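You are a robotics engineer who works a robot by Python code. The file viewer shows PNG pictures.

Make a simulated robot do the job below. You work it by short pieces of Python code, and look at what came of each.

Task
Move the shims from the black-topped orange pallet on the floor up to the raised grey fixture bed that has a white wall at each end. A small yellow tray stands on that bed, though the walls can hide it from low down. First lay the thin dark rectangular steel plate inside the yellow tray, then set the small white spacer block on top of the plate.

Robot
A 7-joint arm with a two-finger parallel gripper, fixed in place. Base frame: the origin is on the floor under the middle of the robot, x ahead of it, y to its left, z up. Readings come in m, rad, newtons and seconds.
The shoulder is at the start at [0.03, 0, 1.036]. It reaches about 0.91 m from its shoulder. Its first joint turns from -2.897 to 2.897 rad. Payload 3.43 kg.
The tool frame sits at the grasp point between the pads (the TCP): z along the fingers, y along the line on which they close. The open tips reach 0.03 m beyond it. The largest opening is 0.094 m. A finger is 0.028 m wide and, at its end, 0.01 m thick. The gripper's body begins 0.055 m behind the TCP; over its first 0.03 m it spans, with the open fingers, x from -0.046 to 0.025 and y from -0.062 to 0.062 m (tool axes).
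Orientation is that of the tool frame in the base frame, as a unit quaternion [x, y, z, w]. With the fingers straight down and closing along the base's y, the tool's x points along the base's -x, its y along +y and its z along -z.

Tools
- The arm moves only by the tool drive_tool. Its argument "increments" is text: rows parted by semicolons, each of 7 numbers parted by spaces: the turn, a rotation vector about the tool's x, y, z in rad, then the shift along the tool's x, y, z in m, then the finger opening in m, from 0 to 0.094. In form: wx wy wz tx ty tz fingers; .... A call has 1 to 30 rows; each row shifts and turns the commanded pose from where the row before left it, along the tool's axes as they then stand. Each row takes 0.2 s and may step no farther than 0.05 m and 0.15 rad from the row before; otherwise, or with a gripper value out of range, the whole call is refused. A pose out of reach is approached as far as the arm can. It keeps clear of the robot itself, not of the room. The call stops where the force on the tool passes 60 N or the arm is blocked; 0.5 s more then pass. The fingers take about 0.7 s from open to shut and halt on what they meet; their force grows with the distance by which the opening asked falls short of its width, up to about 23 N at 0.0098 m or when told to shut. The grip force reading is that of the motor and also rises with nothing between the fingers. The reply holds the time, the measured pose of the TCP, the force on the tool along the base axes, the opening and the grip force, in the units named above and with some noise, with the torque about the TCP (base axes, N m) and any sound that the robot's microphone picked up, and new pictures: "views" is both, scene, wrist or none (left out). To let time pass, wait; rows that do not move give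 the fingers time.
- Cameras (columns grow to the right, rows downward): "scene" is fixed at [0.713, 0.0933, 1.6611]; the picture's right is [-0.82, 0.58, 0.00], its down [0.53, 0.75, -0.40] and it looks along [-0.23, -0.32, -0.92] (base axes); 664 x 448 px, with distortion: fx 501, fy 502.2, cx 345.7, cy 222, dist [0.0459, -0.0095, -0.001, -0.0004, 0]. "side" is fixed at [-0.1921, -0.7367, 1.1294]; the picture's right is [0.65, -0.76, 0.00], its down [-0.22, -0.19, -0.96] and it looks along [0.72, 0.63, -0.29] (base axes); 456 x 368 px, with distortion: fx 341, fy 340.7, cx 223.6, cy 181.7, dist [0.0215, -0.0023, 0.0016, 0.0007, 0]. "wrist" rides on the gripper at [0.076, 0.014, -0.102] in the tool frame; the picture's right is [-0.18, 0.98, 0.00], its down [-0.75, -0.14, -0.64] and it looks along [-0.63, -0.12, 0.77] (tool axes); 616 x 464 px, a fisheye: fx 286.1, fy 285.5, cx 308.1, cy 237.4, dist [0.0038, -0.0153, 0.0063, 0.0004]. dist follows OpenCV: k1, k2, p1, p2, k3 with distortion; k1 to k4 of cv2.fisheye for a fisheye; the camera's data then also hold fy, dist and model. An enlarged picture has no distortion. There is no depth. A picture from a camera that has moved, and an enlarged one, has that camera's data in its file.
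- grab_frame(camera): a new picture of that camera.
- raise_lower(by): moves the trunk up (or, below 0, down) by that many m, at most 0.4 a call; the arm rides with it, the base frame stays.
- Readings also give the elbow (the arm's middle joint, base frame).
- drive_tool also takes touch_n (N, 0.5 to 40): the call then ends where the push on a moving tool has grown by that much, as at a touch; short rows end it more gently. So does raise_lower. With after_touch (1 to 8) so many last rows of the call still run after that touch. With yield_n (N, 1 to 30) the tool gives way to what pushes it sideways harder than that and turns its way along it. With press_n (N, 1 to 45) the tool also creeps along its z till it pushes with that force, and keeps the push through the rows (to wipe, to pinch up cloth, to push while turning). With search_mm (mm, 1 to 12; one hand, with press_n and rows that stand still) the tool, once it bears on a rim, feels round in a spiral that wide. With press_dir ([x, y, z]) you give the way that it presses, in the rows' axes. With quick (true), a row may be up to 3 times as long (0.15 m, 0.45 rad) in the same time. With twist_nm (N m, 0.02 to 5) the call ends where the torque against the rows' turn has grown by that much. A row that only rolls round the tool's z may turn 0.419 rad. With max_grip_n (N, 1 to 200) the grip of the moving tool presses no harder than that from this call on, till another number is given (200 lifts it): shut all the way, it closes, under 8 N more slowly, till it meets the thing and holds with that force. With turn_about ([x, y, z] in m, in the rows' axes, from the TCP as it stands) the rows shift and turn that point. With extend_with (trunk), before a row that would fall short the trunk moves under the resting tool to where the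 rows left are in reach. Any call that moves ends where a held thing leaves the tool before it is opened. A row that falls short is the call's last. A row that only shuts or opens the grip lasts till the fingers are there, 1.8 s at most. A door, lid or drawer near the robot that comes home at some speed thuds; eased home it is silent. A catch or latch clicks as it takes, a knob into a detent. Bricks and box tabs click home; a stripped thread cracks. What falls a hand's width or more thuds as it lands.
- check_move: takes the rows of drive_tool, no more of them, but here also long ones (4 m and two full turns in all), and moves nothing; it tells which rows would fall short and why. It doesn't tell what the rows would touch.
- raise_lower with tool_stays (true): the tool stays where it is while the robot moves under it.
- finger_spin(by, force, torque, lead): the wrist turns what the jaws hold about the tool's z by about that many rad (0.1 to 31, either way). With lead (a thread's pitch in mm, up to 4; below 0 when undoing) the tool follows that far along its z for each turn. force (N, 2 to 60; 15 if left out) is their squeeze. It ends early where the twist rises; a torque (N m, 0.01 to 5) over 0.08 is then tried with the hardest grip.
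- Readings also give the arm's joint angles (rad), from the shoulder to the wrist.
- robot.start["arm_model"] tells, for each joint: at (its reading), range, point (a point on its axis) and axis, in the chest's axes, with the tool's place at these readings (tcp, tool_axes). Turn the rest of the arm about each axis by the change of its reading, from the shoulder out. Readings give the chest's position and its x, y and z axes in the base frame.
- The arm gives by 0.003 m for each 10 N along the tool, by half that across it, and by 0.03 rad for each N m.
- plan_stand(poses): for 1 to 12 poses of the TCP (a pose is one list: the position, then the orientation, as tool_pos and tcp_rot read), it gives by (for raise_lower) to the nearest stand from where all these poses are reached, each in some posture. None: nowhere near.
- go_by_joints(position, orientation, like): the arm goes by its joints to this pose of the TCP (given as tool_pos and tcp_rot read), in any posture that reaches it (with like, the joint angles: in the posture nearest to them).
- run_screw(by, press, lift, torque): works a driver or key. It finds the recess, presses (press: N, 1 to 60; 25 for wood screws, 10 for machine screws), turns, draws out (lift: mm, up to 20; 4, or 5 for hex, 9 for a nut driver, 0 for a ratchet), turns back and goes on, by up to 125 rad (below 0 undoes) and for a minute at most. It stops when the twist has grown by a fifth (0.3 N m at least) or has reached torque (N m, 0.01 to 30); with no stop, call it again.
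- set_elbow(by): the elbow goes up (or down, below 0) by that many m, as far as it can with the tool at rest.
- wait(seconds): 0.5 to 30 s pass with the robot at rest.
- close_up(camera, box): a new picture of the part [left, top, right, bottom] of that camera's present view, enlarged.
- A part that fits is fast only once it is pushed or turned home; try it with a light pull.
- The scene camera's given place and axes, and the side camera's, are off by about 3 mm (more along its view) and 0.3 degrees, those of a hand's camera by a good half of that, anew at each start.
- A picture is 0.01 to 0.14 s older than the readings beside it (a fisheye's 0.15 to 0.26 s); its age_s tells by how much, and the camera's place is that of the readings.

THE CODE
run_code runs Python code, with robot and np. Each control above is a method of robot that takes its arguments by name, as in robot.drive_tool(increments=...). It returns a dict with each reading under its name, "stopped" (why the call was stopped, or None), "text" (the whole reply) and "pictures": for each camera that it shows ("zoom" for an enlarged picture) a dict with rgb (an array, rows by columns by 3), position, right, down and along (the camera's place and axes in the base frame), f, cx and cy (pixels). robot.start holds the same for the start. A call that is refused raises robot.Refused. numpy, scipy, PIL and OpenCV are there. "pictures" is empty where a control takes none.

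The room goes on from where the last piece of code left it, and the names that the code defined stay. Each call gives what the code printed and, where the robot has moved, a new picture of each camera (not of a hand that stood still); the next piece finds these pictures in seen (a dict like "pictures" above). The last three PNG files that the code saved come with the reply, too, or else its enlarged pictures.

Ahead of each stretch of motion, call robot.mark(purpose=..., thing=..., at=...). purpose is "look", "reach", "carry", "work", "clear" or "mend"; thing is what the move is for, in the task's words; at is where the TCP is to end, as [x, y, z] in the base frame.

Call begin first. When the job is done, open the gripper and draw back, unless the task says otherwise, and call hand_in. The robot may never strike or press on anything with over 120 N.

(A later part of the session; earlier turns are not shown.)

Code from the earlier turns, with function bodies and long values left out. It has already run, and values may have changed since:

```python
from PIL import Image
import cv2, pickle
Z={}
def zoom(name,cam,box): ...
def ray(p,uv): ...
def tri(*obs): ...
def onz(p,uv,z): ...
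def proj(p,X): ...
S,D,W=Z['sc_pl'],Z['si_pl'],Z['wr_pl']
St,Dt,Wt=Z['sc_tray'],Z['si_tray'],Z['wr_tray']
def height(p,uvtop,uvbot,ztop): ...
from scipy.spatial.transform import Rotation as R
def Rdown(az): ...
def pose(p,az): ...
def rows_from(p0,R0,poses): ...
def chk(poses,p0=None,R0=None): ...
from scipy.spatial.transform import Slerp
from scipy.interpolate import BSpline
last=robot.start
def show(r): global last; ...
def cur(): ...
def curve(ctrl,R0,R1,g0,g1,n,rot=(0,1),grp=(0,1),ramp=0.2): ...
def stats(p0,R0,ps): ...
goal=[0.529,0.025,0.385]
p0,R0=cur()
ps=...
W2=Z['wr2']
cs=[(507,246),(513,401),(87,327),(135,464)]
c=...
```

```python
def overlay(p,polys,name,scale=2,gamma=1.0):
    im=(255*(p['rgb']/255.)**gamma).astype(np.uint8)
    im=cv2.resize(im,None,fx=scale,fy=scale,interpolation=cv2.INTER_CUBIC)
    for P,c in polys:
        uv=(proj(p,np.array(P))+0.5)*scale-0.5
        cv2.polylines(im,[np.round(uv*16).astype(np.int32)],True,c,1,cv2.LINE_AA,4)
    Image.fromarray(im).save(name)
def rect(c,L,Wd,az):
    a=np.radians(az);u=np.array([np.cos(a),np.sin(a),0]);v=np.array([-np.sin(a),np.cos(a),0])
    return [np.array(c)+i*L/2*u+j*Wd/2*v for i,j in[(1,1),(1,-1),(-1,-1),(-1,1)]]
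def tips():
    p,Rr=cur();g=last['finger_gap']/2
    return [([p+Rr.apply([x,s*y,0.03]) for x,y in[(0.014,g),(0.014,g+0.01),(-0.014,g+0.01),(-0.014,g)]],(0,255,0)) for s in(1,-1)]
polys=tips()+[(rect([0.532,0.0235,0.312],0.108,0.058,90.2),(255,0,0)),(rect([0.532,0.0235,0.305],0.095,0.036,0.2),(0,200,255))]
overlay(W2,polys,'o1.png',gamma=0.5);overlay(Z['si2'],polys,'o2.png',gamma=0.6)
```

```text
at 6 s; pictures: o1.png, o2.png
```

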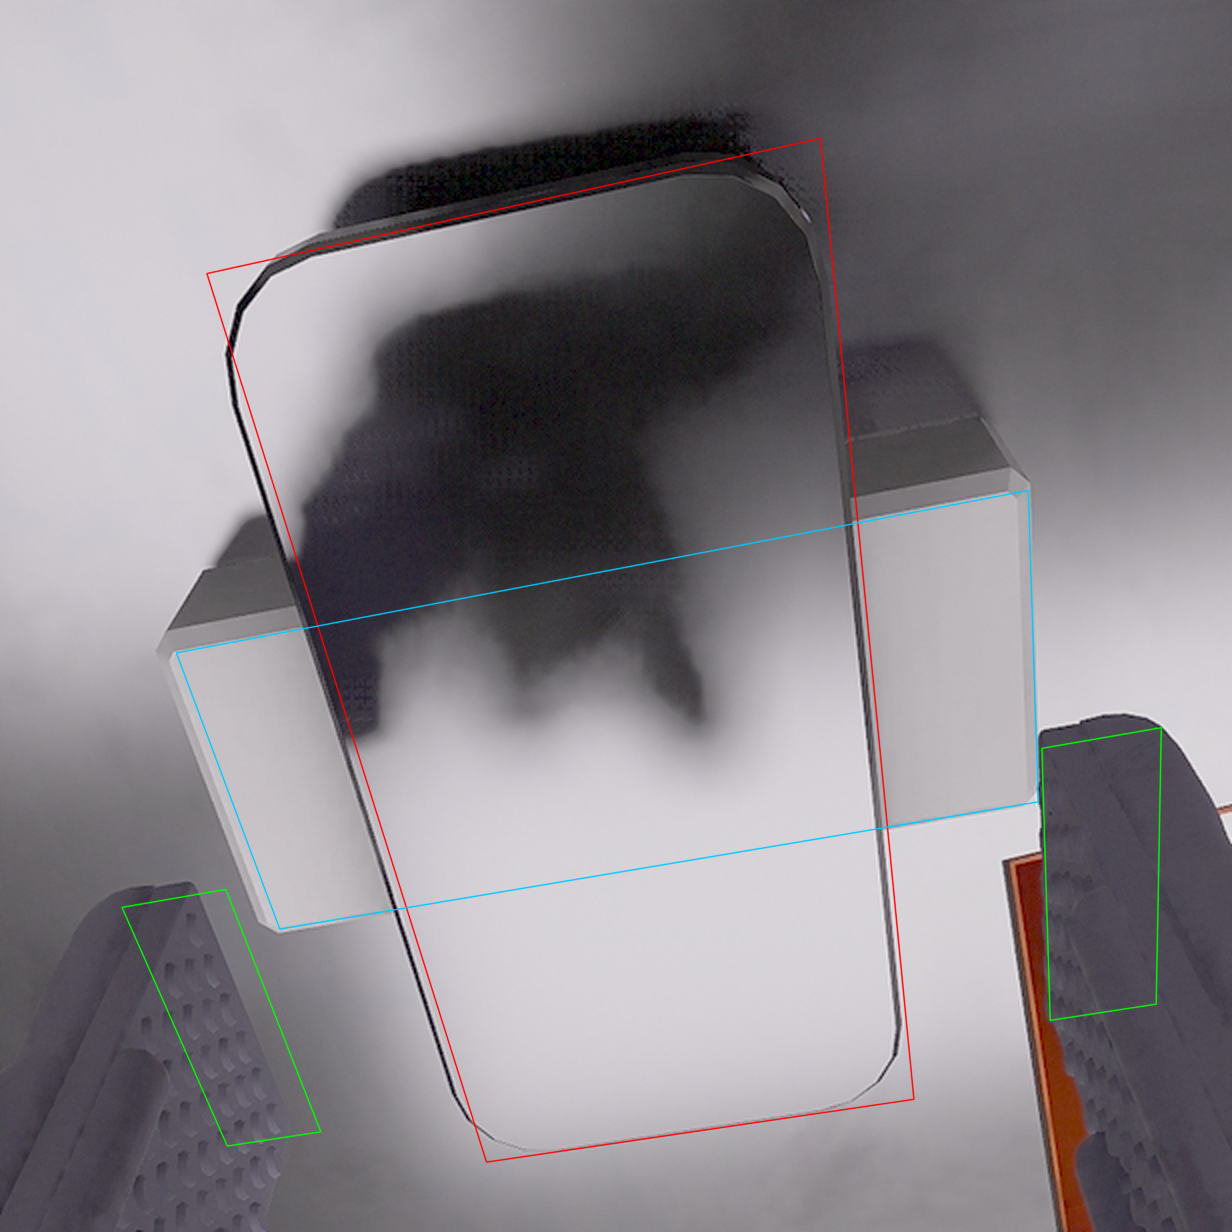

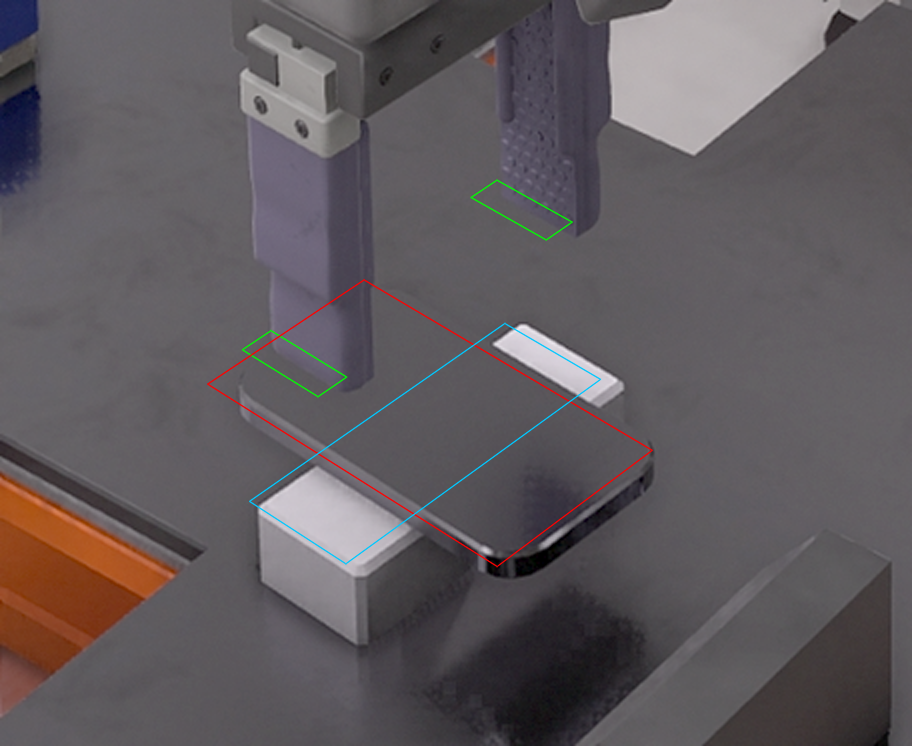

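```python
robot.mark(purpose="reach",thing="thin dark rectangular steel plate",at=[0.531,0.0255,0.335])
p0,R0=cur()
xy=np.array([0.531,0.0255]);Rg=Rdown(270.2)
zs=list(np.linspace(p0[2],0.345,9)[1:])+[0.342,0.340]+list(np.arange(0.339,0.3275,-0.001))
sl=Slerp([0,1],R.concatenate([R0,Rg]))
ps=[]
for i,z in enumerate(zs):
    f=min(1,(i+1)/5);ps.append((np.r_[p0[:2]+(xy-p0[:2])*f,z],sl(f),0.074))
r=show(robot.drive_tool(increments=rows_from(p0,R0,ps),touch_n=2.5))
zoom('wr3','wrist',[190,90,430,330])
zoom('si3','side',[172,295,226,342])
```

```text
clock: 10.8
tool_pos: [0.5318, 0.0252, 0.3337]
tcp_rot: [-0.706, 0.708, 0.0, 0.0]
wrist_force: [1.4, 0.5, 1.4]
ft_torque: [0.0, -0.01, -0.01]
finger_gap: 0.0727
grip_force: 0.1
joint angles: [0.073, 1.939, 0.248, 0.789, -0.539, 0.461, -1.239]
elbow: [0.3569, -0.0119, 0.8253]
joints allow a turn about the tool's z of: [5.061, -1.92]
trunk travel left (down, up): [0.0, 0.59]
chest position: [0.0, -0.0001, 0.9901]
chest axes: [[1.0, 0.0, -0.0003], [0.0, 1.0, 0.0], [0.0003, 0.0, 1.0]]
stopped in row 20: the force on the tool changed by as much as was asked; the commanded pose now lies on the row's line, as far along as the tool got
wr3 (616, 616, 3) {'position': array([ 0.5166, -0.0501,  0.4355]), 'right': array([-0.9822,  0.1877,  0.001 ]), 'down': array([0.1447, 0.7541, 0.6405]), 'along': array([ 0.1195,  0.6293, -0.7679]), 'f': 622.1, 'cx': 302.3, 'cy': 386.1, 'age_s': 0.22}
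si3 (373, 456, 3) {'position': array([-0.1921, -0.7367,  1.1294]), 'right': array([ 0.6549, -0.7557,  0.    ]), 'down': array([-0.2168, -0.1879, -0.958 ]), 'along': array([ 0.724 ,  0.6273, -0.2869]), 'f': 2734.6, 'cx': 424.6, 'cy': -905.4, 'age_s': 0.047}
at 11 s; pictures: scene, wrist, side, wr3.png, si3.png
```

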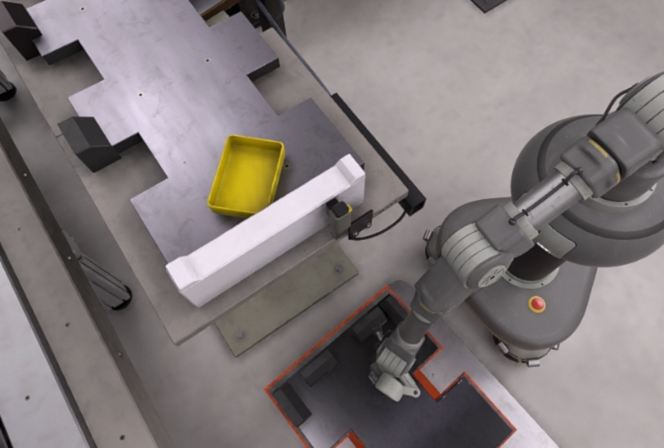

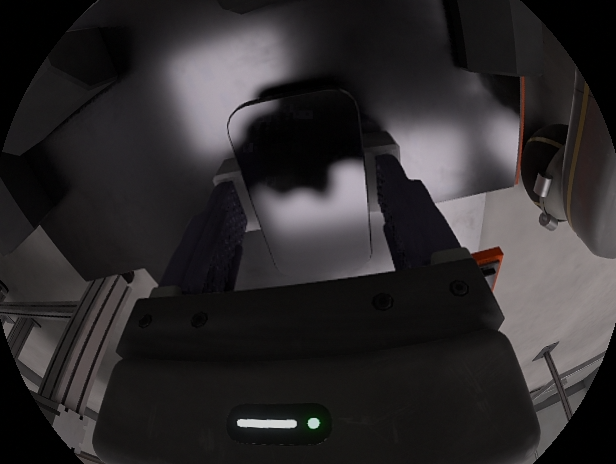

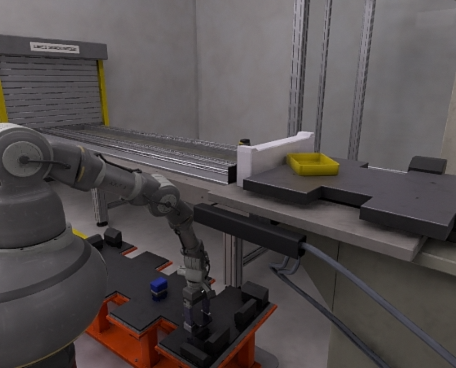

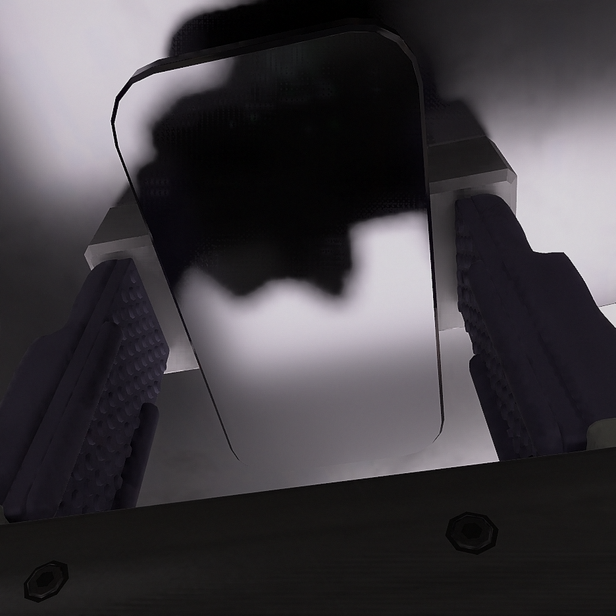

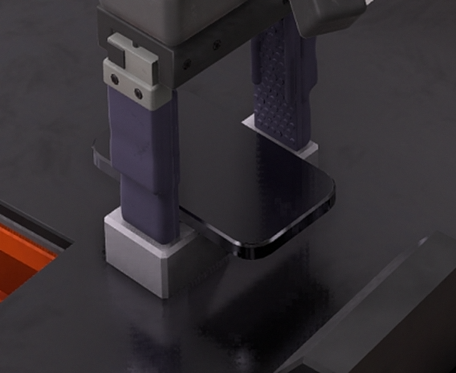

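```python
W3=Z['wr3']
P=np.array([onz(W3,c,0.311) for c in [(118,148),(233,452),(443,425),(422,85),(345,32),(158,72)]]);print(P)
r=show(robot.drive_tool(increments="0 0 0 0 0 -0.0009 0.073; 0 0 0 0 0 0 0; 0 0 0 0 0 0 0; 0 0 0 0 0 0 0"))
zoom('wr4','wrist',[190,70,430,310])
zoom('si4','side',[172,295,226,342])
```

```text
[[ 0.5602 -0.0151  0.311 ]
 [ 0.56    0.0723  0.311 ]
 [ 0.5006  0.0729  0.311 ]
 [ 0.5005 -0.0154  0.311 ]
 [ 0.5133 -0.0267  0.311 ]
 [ 0.5479 -0.0267  0.311 ]]
clock: 12.4
tool_pos: [0.5319, 0.0248, 0.3337]
tcp_rot: [-0.706, 0.708, 0.0, 0.0]
wrist_force: [-1.2, -0.2, 1.3]
mean force: [-0.37, -0.1, 1.43]
ft_torque: [0.02, 0.02, 0.07]
finger_gap: 0.0599
grip_force: 23.1
joint angles: [0.073, 1.941, 0.248, 0.789, -0.539, 0.461, -1.239]
elbow: [0.3569, -0.0119, 0.8253]
joints allow a turn about the tool's z of: [5.061, -1.92]
trunk travel left (down, up): [0.0, 0.59]
chest position: [-0.0001, -0.0001, 0.9901]
chest axes: [[1.0, 0.0, -0.0002], [0.0, 1.0, 0.0], [0.0002, 0.0, 1.0]]
wr4 (616, 616, 3) {'position': array([ 0.5167, -0.0505,  0.4355]), 'right': array([-0.9822,  0.1878,  0.0003]), 'down': array([0.1444, 0.7541, 0.6406]), 'along': array([ 0.1201,  0.6293, -0.7678]), 'f': 601.5, 'cx': 302.2, 'cy': 440.2, 'age_s': 0.219}
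si4 (373, 456, 3) {'position': array([-0.1921, -0.7367,  1.1294]), 'right': array([ 0.6549, -0.7557,  0.    ]), 'down': array([-0.2168, -0.1879, -0.958 ]), 'along': array([ 0.724 ,  0.6273, -0.2869]), 'f': 2734.6, 'cx': 424.6, 'cy': -905.4, 'age_s': 0.046}
at 12 s; pictures: scene, wrist, side, wr4.png, si4.png
```

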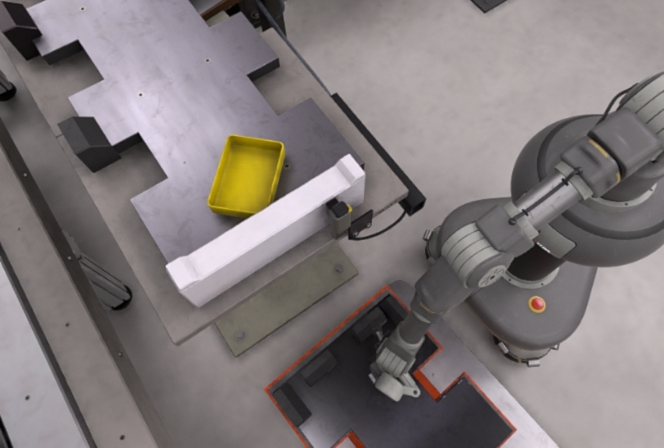

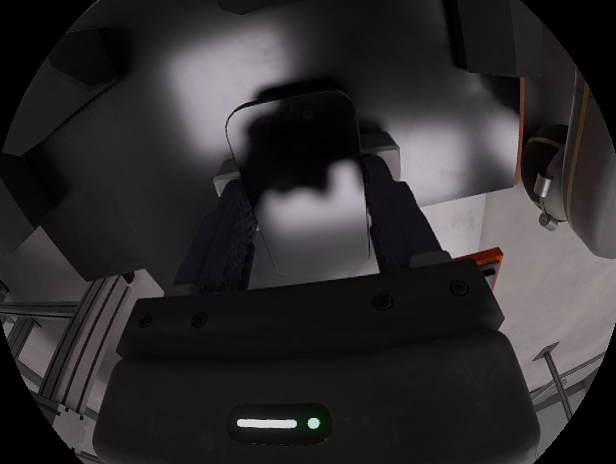

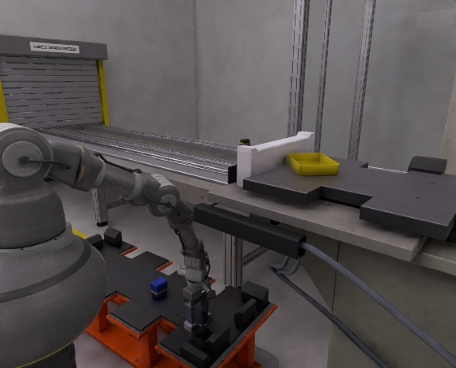

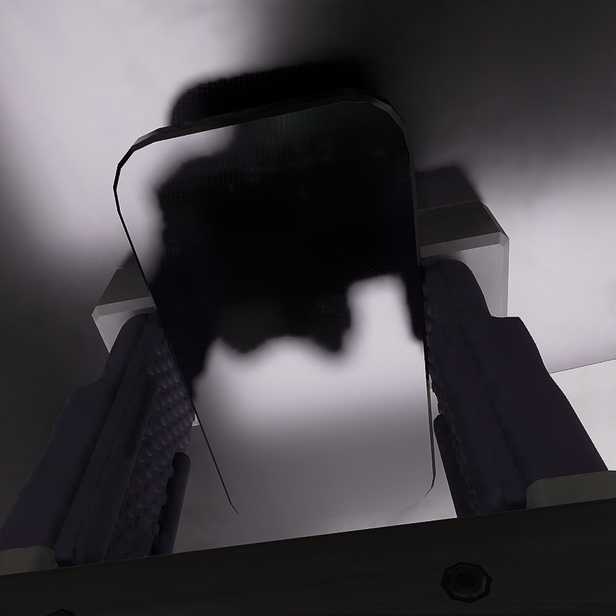

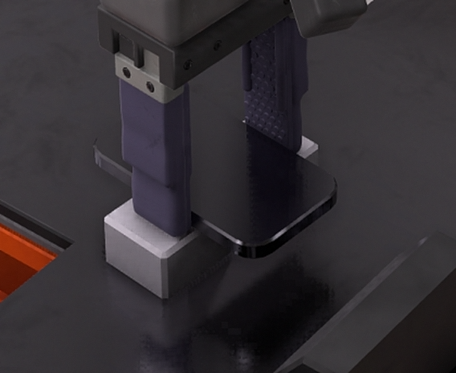

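```python
print(robot.plan_stand(poses=[pose([0.618,-0.334,0.93],223.5)])['text'])
robot.mark(purpose="carry",thing="thin dark rectangular steel plate",at=[0.619,-0.334,0.933])
r=show(robot.raise_lower(by=0.18))
zoom('wr5','wrist',[190,70,430,310])
zoom('si5','side',[160,250,240,342])
```

```text
by: None
clock: 15.1
tool_pos: [0.5315, 0.0246, 0.5129]
tcp_rot: [-0.706, 0.708, 0.0, 0.0]
wrist_force: [-0.6, 1.0, -3.2]
ft_torque: [-0.01, 0.01, 0.0]
finger_gap: 0.0599
grip_force: 22.9
joint angles: [0.075, 1.948, 0.253, 0.778, -0.548, 0.464, -1.239]
elbow: [0.3569, -0.0171, 1.0022]
trunk travel left (down, up): [-0.18, 0.41]
chest position: [0.001, 0.0012, 1.1719]
chest axes: [[1.0, 0.0, -0.0006], [0.0, 1.0, 0.0], [0.0006, 0.0, 1.0]]
wr5 (616, 616, 3) {'position': array([ 0.5169, -0.0531,  0.6158]), 'right': array([-0.9825,  0.186 ,  0.0012]), 'down': array([0.1435, 0.7536, 0.6416]), 'along': array([ 0.1185,  0.6306, -0.7671]), 'f': 601.5, 'cx': 302.2, 'cy': 440.2, 'age_s': 0.221}
si5 (373, 456, 3) {'position': array([-0.1921, -0.7367,  1.1294]), 'right': array([ 0.6549, -0.7557,  0.    ]), 'down': array([-0.2168, -0.1879, -0.958 ]), 'along': array([ 0.724 ,  0.6273, -0.2869]), 'f': 1394.1, 'cx': 324.3, 'cy': -279.0, 'age_s': 0.015}
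at 15 s; pictures: scene, wrist, side, wr5.png, si5.png
```

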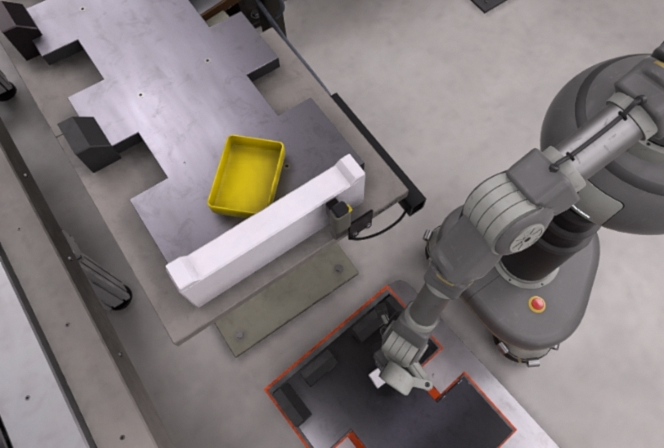

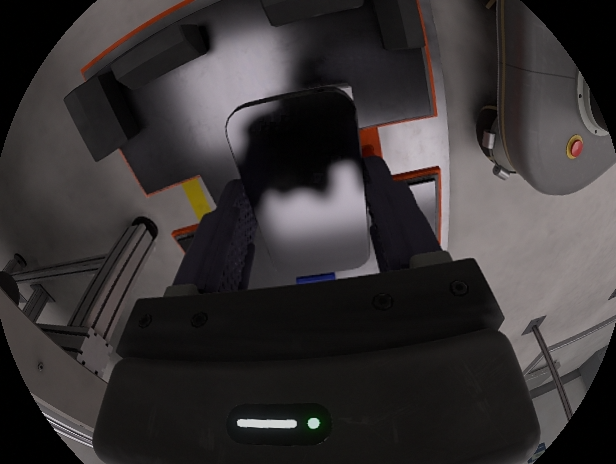

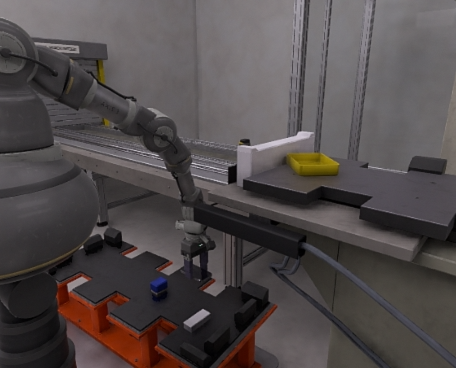

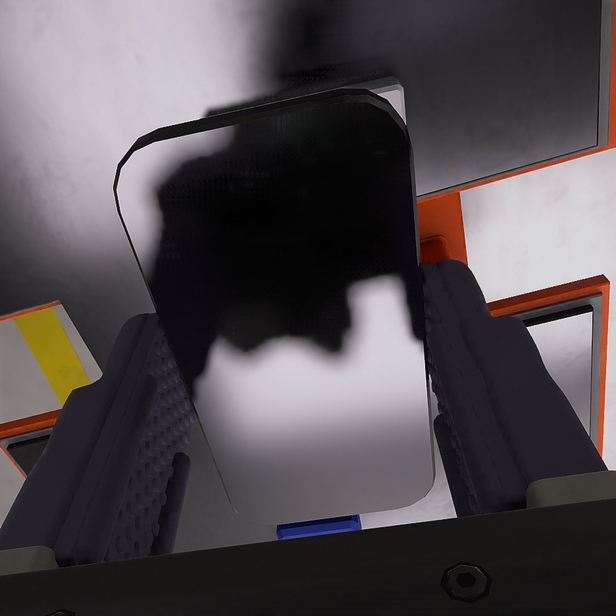

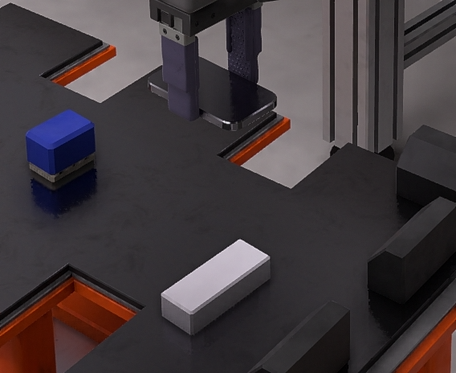

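```python
def line(p,a,b,z):
    A,B=onz(p,a,z),onz(p,b,z);d=(B-A)[:2];return A[:2],d/np.linalg.norm(d),(A+B)[:2]/2
c0=np.array([0.619,-0.334]);a0=np.radians(44.5);u=np.array([np.cos(a0),np.sin(a0)]);v=np.array([-u[1],u[0]])
for nm,p,segs in [('scene',St,[((238,77),(160,330)),((470,112),(411,342)),((265,60),(455,88)),((176,348),(355,375))]),('wrist',Wt,[((165,146),(530,343)),((143,431),(376,531)),((408,527),(544,377))])]:
    for a,b in segs:
        A,d,M=line(p,a,b,0.928);print(nm,round(np.degrees(np.arctan2(d[1],d[0]))%90,2),'u %.4f v %.4f'%((M-c0)@u,(M-c0)@v))
obst={'wall':([0.465,-0.252,0.86],[0.80,-0.2,0.97]),'sensor':([0.48,-0.2,0.8],[0.56,-0.14,0.975]),'table':([0.355,-1.2,0.76],[0.86,-0.135,0.865]),'bed':([0.43,-1.2,0.86],[0.83,-0.25,0.9])}
def hand_pts(held):
    g=np.array(np.meshgrid(*[np.linspace(0,1,5)]*3)).reshape(3,-1).T
    bx=[([-0.016,-0.062,-0.055],[0.016,0.062,0.03]),([-0.05,-0.065,-0.09],[0.03,0.065,-0.055]),([0.05,-0.02,-0.14],[0.115,0.05,-0.08]),([-0.12,-0.12,-0.26],[0.12,0.12,-0.09])]+held
    return np.vstack([np.array(a)+g*(np.array(b)-np.array(a)) for a,b in bx])
def clearance(ps,held=[]):
    H=hand_pts(held);out={}
    for k,(a,b) in obst.items():
        ds=[np.linalg.norm(np.maximum(0,np.maximum(np.array(a)-(X:=p+Rr.apply(H)),X-np.array(b))),axis=1).min() for p,Rr,_ in ps]
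        out[k]=(round(float(min(ds)),3),int(np.argmin(ds)))
    return out
p0,R0=cur()
ps=curve([p0,[0.531,0.03,0.7],[0.531,0.04,0.93],[0.54,0.01,1.065],[0.58,-0.17,1.07],[0.619,-0.335,1.065],[0.619,-0.334,0.985]],R0,Rdown(224.5),0,0,28,rot=(0.15,0.9))
print(stats(p0,R0,ps),clearance(ps,[([-0.056,-0.03,0.022],[0.056,0.03,0.031])]));print(np.array([p[0] for p in ps]))
c=chk(ps,p0,R0)
```

```text
scene 45.25 u 0.0007 v -0.0445
scene 45.12 u -0.0062 v 0.0550
scene 45.19 u -0.0697 v 0.0046
scene 45.59 u 0.0662 v 0.0010
wrist 44.05 u 0.0006 v 0.0505
wrist 45.71 u 0.0219 v -0.0502
wrist 44.81 u 0.0720 v -0.0000
(np.float64(0.03844619109038942), 0.06599030691238413) {'wall': (0.02, 25), 'sensor': (0.044, 11), 'table': (0.039, 8), 'bed': (0.054, 27)}
[[ 0.5315  0.0248  0.5183]
 [ 0.5314  0.0252  0.534 ]
 [ 0.5314  0.026   0.5588]
 [ 0.5313  0.0269  0.5907]
 [ 0.5313  0.0281  0.6273]
 [ 0.5312  0.0292  0.6657]
 [ 0.5312  0.0304  0.7042]
 [ 0.5312  0.0315  0.7426]
 [ 0.5314  0.0324  0.781 ]
 [ 0.5316  0.033   0.8195]
 [ 0.5319  0.0331  0.8579]
 [ 0.5325  0.0325  0.8964]
 [ 0.5335  0.0303  0.9347]
 [ 0.5351  0.0252  0.9728]
 [ 0.5382  0.0138  1.0092]
 [ 0.5438 -0.0092  1.0391]
 [ 0.5515 -0.0426  1.0561]
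 [ 0.5598 -0.0792  1.0639]
 [ 0.5683 -0.1166  1.067 ]
 [ 0.5768 -0.1541  1.0679]
 [ 0.5855 -0.1915  1.0678]
 [ 0.5941 -0.229   1.0665]
 [ 0.6028 -0.266   1.0616]
 [ 0.6107 -0.2996  1.0496]
 [ 0.6162 -0.3227  1.0286]
 [ 0.6185 -0.3321  1.0059]
 [ 0.619  -0.3339  0.9904]
 [ 0.619  -0.334   0.985 ]]
every row is in reach
--
at 15 s; pictures: scene, wrist, side
```

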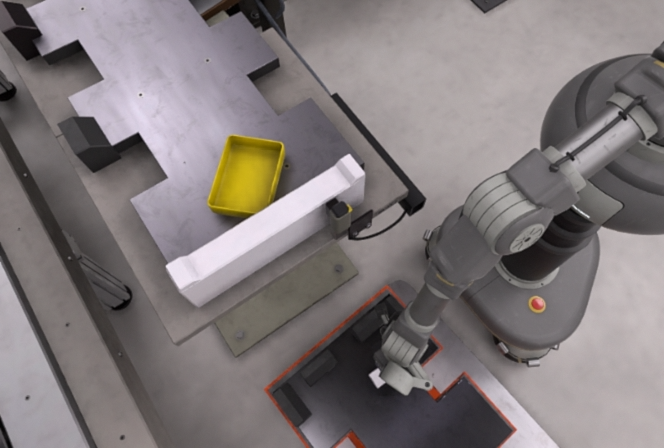

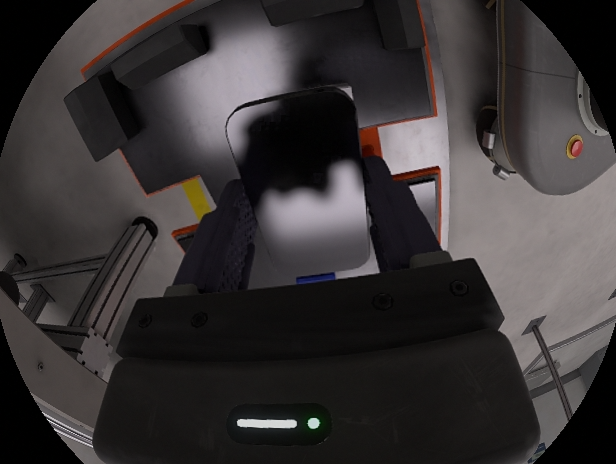

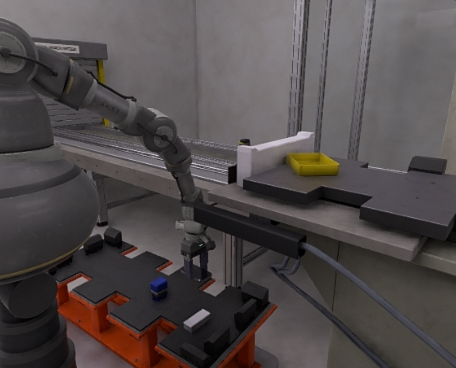

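```python
ps=curve([p0,[0.531,0.03,0.7],[0.531,0.04,0.93],[0.54,0.01,1.065],[0.58,-0.17,1.07],[0.619,-0.336,1.065],[0.619,-0.3335,0.982]],R0,Rdown(225),0,0,28,rot=(0.15,0.9))
robot.mark(purpose="carry",thing="thin dark rectangular steel plate",at=[0.619,-0.334,0.933])
r=show(robot.drive_tool(increments=rows_from(p0,R0,ps)))
zoom('wr6','wrist',[170,30,450,310])
zoom('si6','side',[272,115,352,190])
zoom('sc6','scene',[190,120,310,230])
```

```text
clock: 21.9
tool_pos: [0.6203, -0.3335, 0.985]
tcp_rot: [-0.381, 0.924, 0.0, -0.001]
wrist_force: [0.4, 0.1, -4.5]
ft_torque: [-0.03, 0.01, 0.01]
finger_gap: 0.0599
grip_force: 22.5
joint angles: [0.581, 1.187, 0.187, 0.757, -0.185, 1.21, -1.227]
elbow: [0.33, -0.1895, 1.2722]
joints allow a turn about the tool's z of: [4.538, -1.92]
trunk travel left (down, up): [-0.18, 0.41]
chest position: [0.001, 0.0009, 1.1719]
chest axes: [[1.0, 0.0, -0.0005], [0.0, 1.0, 0.0003], [0.0005, -0.0003, 1.0]]
wr6 (616, 616, 3) {'position': array([ 0.5564, -0.3778,  1.0863]), 'right': array([-0.5634,  0.8263,  0.0022]), 'down': array([0.6349, 0.4311, 0.6411]), 'along': array([ 0.5287,  0.3626, -0.7675]), 'f': 456.9, 'cx': 302.6, 'cy': 472.2, 'age_s': 0.208}
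si6 (373, 456, 3) {'position': array([-0.1921, -0.7367,  1.1294]), 'right': array([ 0.6549, -0.7557,  0.    ]), 'down': array([-0.2168, -0.1879, -0.958 ]), 'along': array([ 0.724 ,  0.6273, -0.2869]), 'f': 1692.8, 'cx': -209.5, 'cy': 331.3, 'age_s': 0.035}
sc6 (447, 664, 3) {'position': array([0.713 , 0.0933, 1.6611]), 'right': array([-0.818 ,  0.5753,  0.    ]), 'down': array([ 0.5284,  0.7513, -0.3954]), 'along': array([-0.2275, -0.3235, -0.9185]), 'f': 2046.3, 'cx': 721.2, 'cy': 414.2, 'age_s': 0.021}
at 22 s; pictures: scene, wrist, side, wr6.png, si6.png, sc6.png
```

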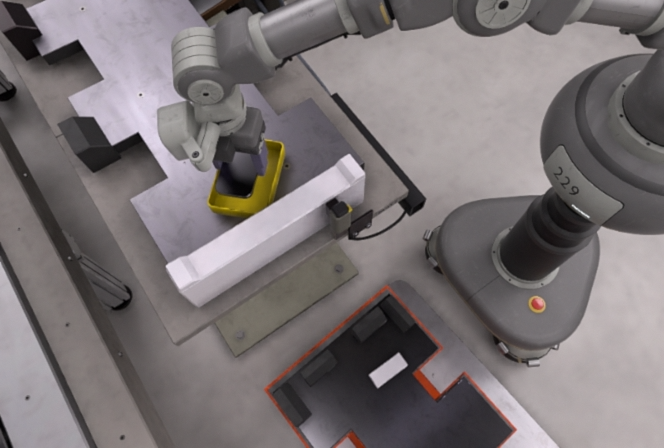

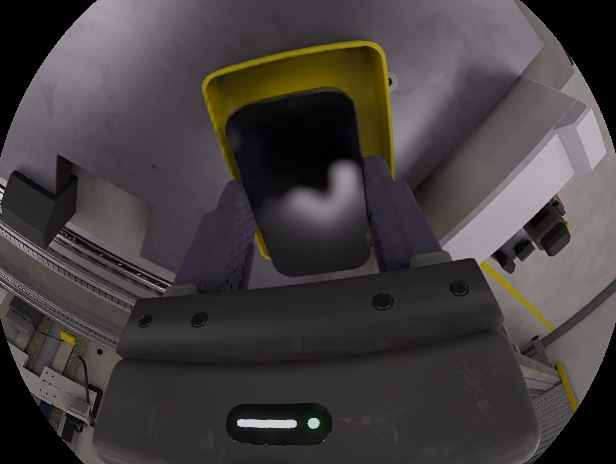

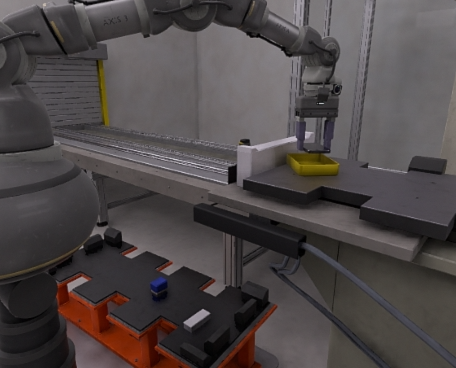

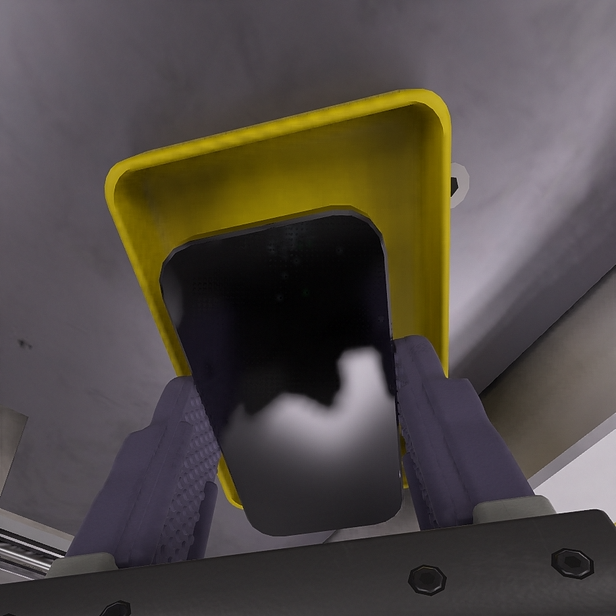

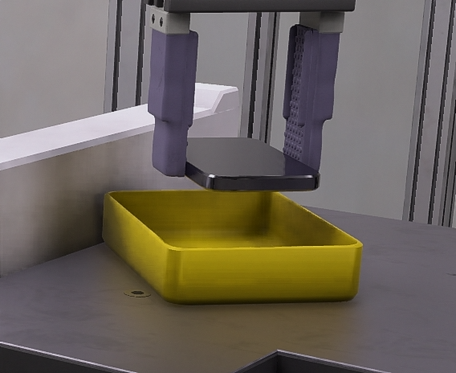

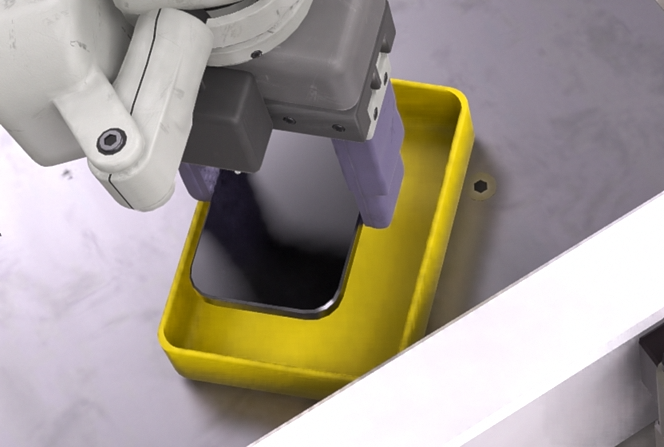

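```python
W6=Z['wr6'];p0,R0=cur()
a0=np.radians(45);u=np.array([np.cos(a0),np.sin(a0)]);v=np.array([-u[1],u[0]])
for z in (0.925,0.928):
  for nm,a,b in [('near outer',(125,159),(400,90)),('left outer',(105,197),(176,376)),('right outer',(451,125),(447,375)),('near inner',(135,170),(402,104)),('right inner',(442,130),(441,340)),('left inner',(115,199),(183,370))]:
    A,d,M=line(W6,a,b,z);print(z,nm,round(np.degrees(np.arctan2(d[1],d[0]))%90,2),'u %.4f v %.4f'%((M-p0[:2])@u,(M-p0[:2])@v))
  M=onz(W6,(243,511),z)[:2];print('far',(M-p0[:2])@u)
zt=p0[2]-0.024
for nm,a,b in [('near',(190,246),(330,213)),('left',(161,290),(246,518)),('right',(385,255),(401,500)),('far',(280,536),(380,523))]:
    A,d,M=line(W6,a,b,zt);print('plate',nm,round(np.degrees(np.arctan2(d[1],d[0]))%90,2),'u %.4f v %.4f'%((M-p0[:2])@u,(M-p0[:2])@v))
polys=tips()+[(rect([p0[0],p0[1],zt],0.11,0.06,45),(255,0,0)),(rect([p0[0],p0[1],0.928],0.14,0.10,45),(0,100,255))]
overlay(Z['si6'],polys,'o2.png',gamma=0.7);overlay(Z['sc6'],polys,'o1.png',scale=1.5)
```

```text
0.925 near outer 45.46 u -0.0713 v 0.0003
0.925 left outer 44.5 u -0.0323 v -0.0501
0.925 right outer 44.95 u -0.0217 v 0.0539
0.925 near inner 45.47 u -0.0682 v 0.0013
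0.925 right inner 45.03 u -0.0289 v 0.0514
0.925 left inner 45.28 u -0.0327 v -0.0469
far 0.07499130653973612
0.928 near outer 45.46 u -0.0714 v 0.0005
0.928 left outer 44.5 u -0.0331 v -0.0489
0.928 right outer 44.95 u -0.0227 v 0.0531
0.928 near inner 45.47 u -0.0684 v 0.0016
0.928 right inner 45.03 u -0.0298 v 0.0507
0.928 left inner 45.28 u -0.0336 v -0.0458
far 0.07217357076297008
plate near 46.13 u -0.0525 v -0.0015
plate left 44.64 u 0.0009 v -0.0310
plate right 44.81 u 0.0030 v 0.0287
plate far 44.94 u 0.0577 v -0.0004
at 22 s; pictures: o2.png, o1.png
```

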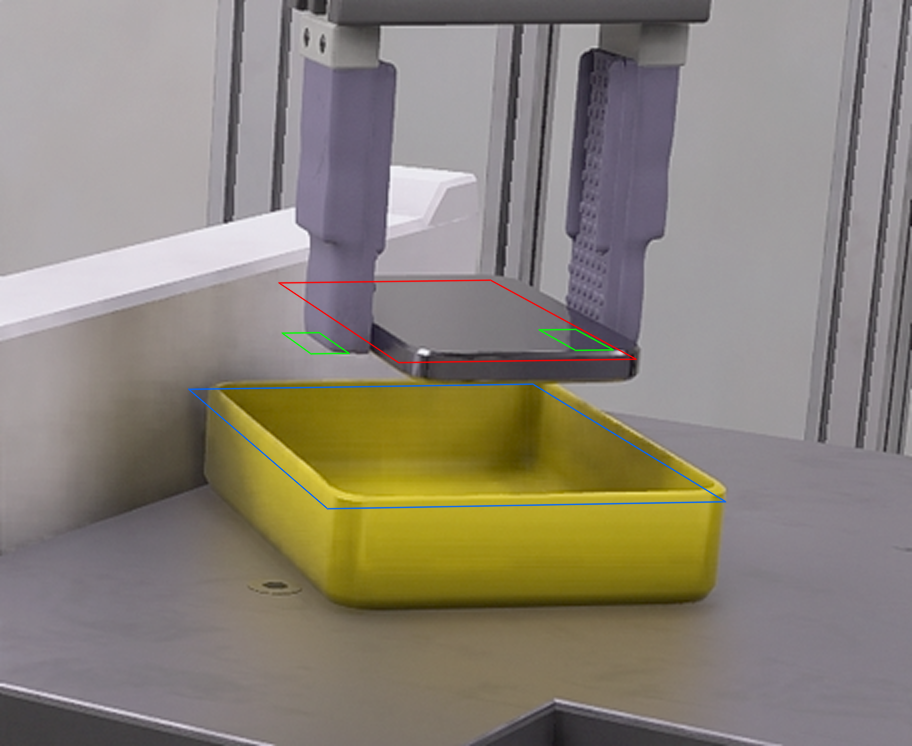

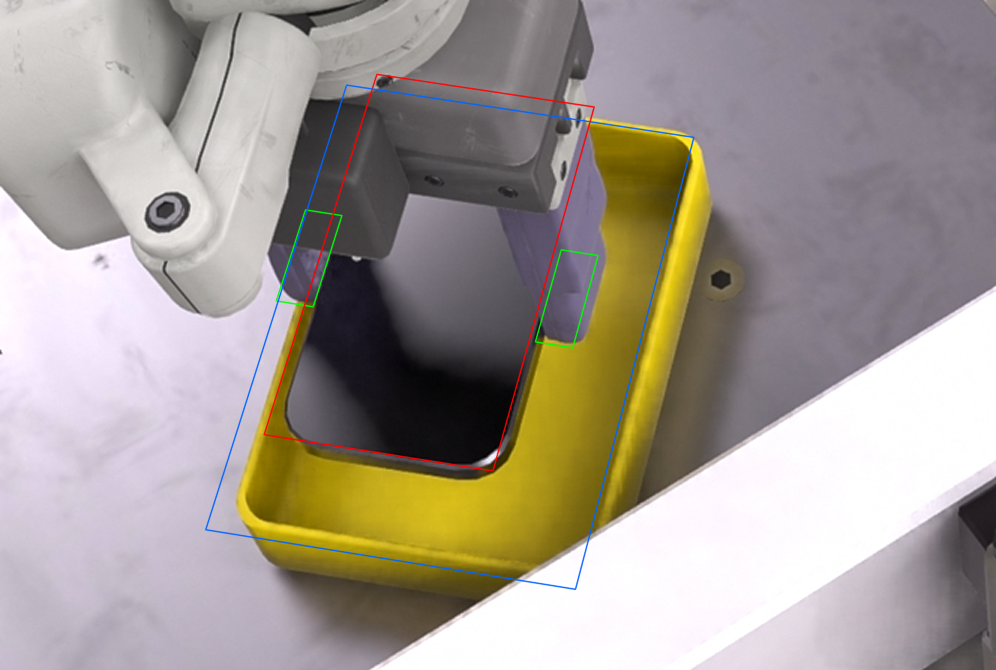

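```python
xy=p0[:2]+0.0033*v-0.002*u;print(xy)
robot.mark(purpose="carry",thing="thin dark rectangular steel plate",at=[float(xy[0]),float(xy[1]),0.933])
zs=list(np.linspace(p0[2],0.944,9)[1:])+[0.941,0.939]+list(np.arange(0.938,0.9235,-0.001))
sl=Slerp([0,1],R.concatenate([R0,Rdown(225)]))
ps=[]
for i,z in enumerate(zs):
    f=min(1,(i+1)/4);ps.append((np.r_[p0[:2]+(xy-p0[:2])*f,z],sl(f),0.0))
r=show(robot.drive_tool(increments=rows_from(p0,R0,ps),touch_n=3.5))
zoom('wr7','wrist',[160,30,460,330])
zoom('si7','side',[272,125,352,190])
zoom('sc7','scene',[190,120,310,230])
```

```text
[ 0.6166 -0.3326]
clock: 26.0
tool_pos: [0.6152, -0.3326, 0.9341]
tcp_rot: [-0.386, 0.923, 0.001, 0.0]
wrist_force: [0.2, -0.6, -4.5]
ft_torque: [-0.02, -0.03, 0.06]
finger_gap: 0.0599
grip_force: 22.8
joint angles: [0.585, 1.241, 0.182, 0.801, -0.19, 1.114, -1.232]
elbow: [0.3313, -0.1889, 1.2535]
joints allow a turn about the tool's z of: [4.538, -1.92]
trunk travel left (down, up): [-0.182, 0.408]
chest position: [0.001, 0.0009, 1.1719]
chest axes: [[1.0, 0.0, -0.0005], [0.0, 1.0, 0.0003], [0.0005, -0.0003, 1.0]]
stopped in row 18: the force on the tool changed by as much as was asked; the commanded pose now lies on the row's line, as far along as the tool got
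wr7 (616, 616, 3) {'position': array([ 0.5528, -0.378 ,  1.0358]), 'right': array([-0.5705,  0.8213,  0.0015]), 'down': array([0.6305, 0.4368, 0.6416]), 'along': array([ 0.5263,  0.367 , -0.767 ]), 'f': 418.6, 'cx': 302.8, 'cy': 443.7, 'age_s': 0.209}
si7 (373, 456, 3) {'position': array([-0.1921, -0.7367,  1.1294]), 'right': array([ 0.6549, -0.7557,  0.    ]), 'down': array([-0.2168, -0.1879, -0.958 ]), 'along': array([ 0.724 ,  0.6273, -0.2869]), 'f': 1952.8, 'cx': -276.7, 'cy': 325.0, 'age_s': 0.036}
sc7 (447, 664, 3) {'position': array([0.713 , 0.0933, 1.6611]), 'right': array([-0.818 ,  0.5753,  0.    ]), 'down': array([ 0.5284,  0.7513, -0.3954]), 'along': array([-0.2275, -0.3235, -0.9185]), 'f': 2046.3, 'cx': 721.2, 'cy': 414.2, 'age_s': 0.022}
at 26 s; pictures: scene, wrist, side, wr7.png, si7.png, sc7.png
```

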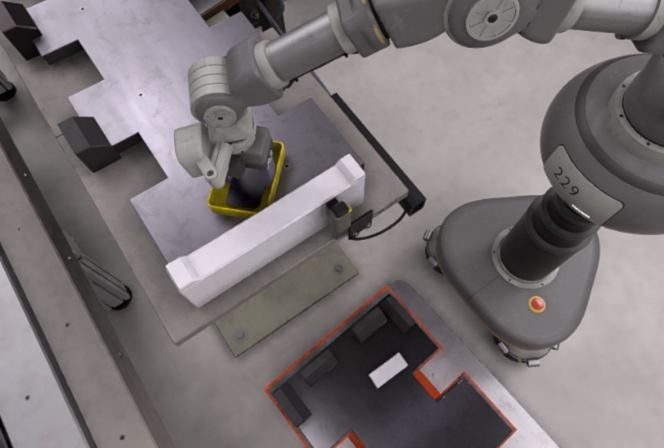

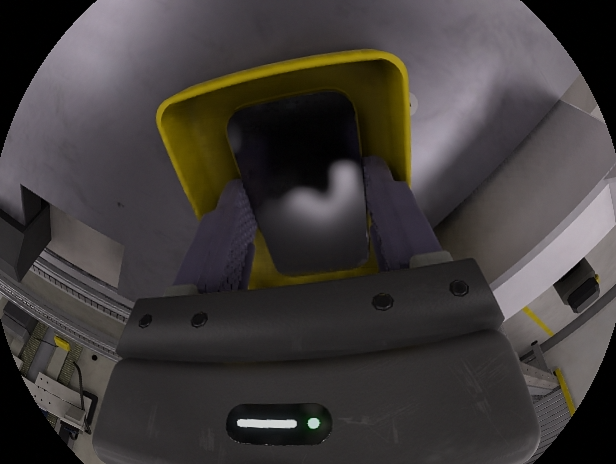

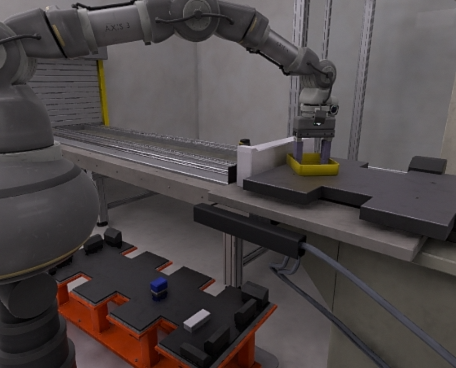

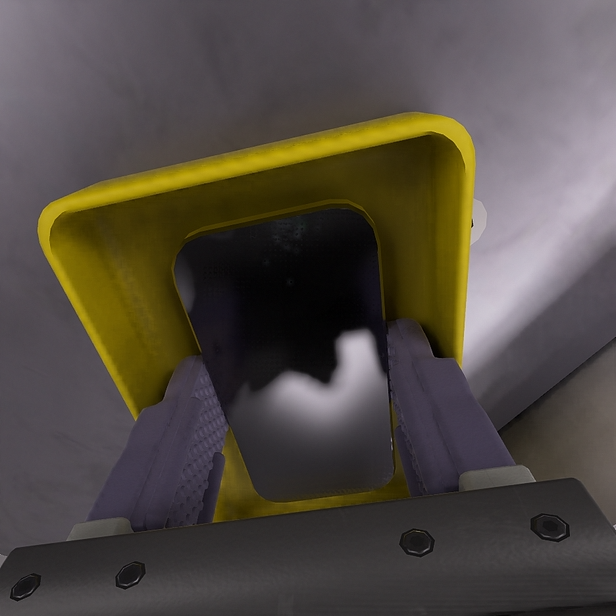

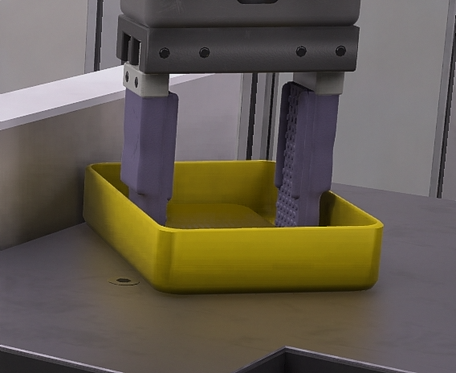

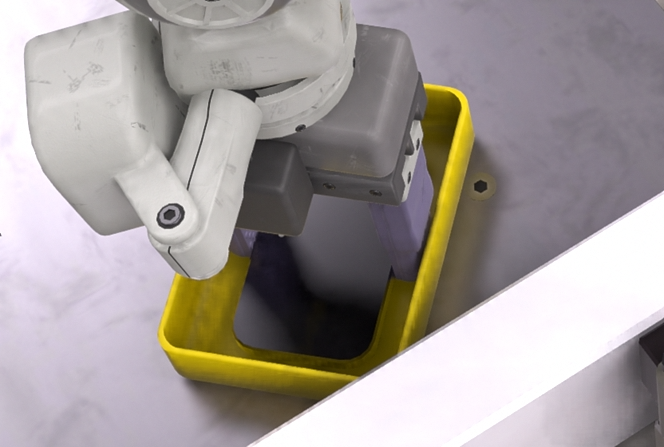

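```python
r=show(robot.wait(seconds=0.5))
```

```text
clock: 26.5
tool_pos: [0.6153, -0.3326, 0.9341]
tcp_rot: [-0.386, 0.923, 0.001, 0.0]
wrist_force: [-0.6, 0.0, -3.5]
mean force: [-0.57, -0.02, -4.0]
ft_torque: [-0.01, -0.02, 0.01]
finger_gap: 0.0599
grip_force: 22.7
joint angles: [0.585, 1.241, 0.182, 0.801, -0.19, 1.114, -1.232]
elbow: [0.3292, -0.1921, 1.256]
trunk travel left (down, up): [-0.182, 0.408]
chest position: [0.001, 0.0009, 1.1719]
chest axes: [[1.0, 0.0, -0.0006], [0.0, 1.0, 0.0003], [0.0006, -0.0003, 1.0]]
at 26 s; pictures: scene, wrist, side
```

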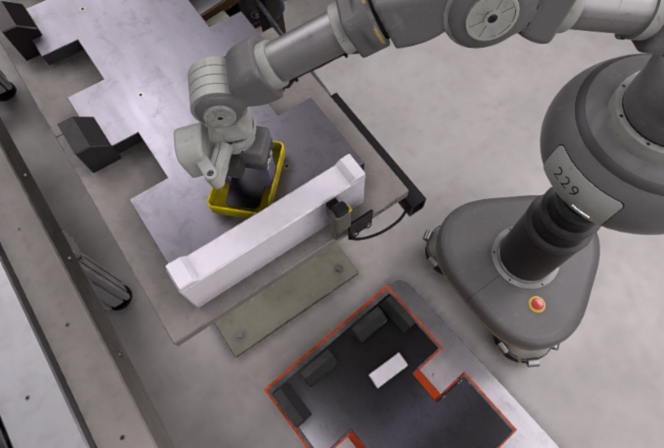

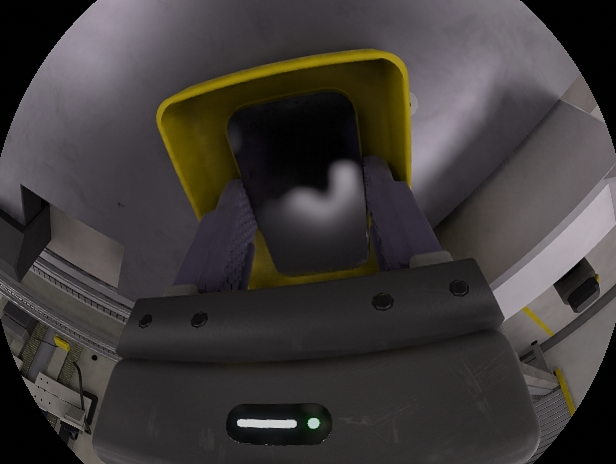

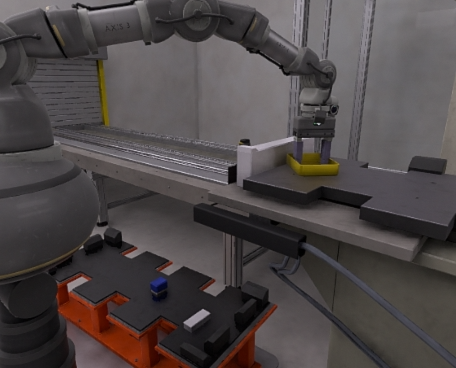

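```python
r=show(robot.drive_tool(increments="0 0 0 0 0 0.001 0; 0 0 0 0 0 0.001 0; 0 0 0 0 0 0 0; 0 0 0 0 0 0 0; 0 0 0 0 0 0 0"))
```

```text
clock: 27.5
tool_pos: [0.6153, -0.3325, 0.934]
tcp_rot: [-0.386, 0.923, 0.0, 0.0]
wrist_force: [-1.0, 1.1, 3.2]
mean force: [-1.29, 0.81, 2.18]
ft_torque: [-0.05, -0.05, 0.02]
finger_gap: 0.0599
grip_force: 22.8
joint angles: [0.583, 1.243, 0.182, 0.799, -0.19, 1.112, -1.23]
elbow: [0.3292, -0.1921, 1.256]
joints allow a turn about the tool's z of: [4.538, -1.92]
trunk travel left (down, up): [-0.182, 0.408]
chest position: [-0.0003, -0.0002, 1.1731]
chest axes: [[1.0, 0.0, 0.0], [0.0, 1.0, 0.0], [0.0, 0.0, 1.0]]
at 28 s; pictures: scene, wrist, side
```

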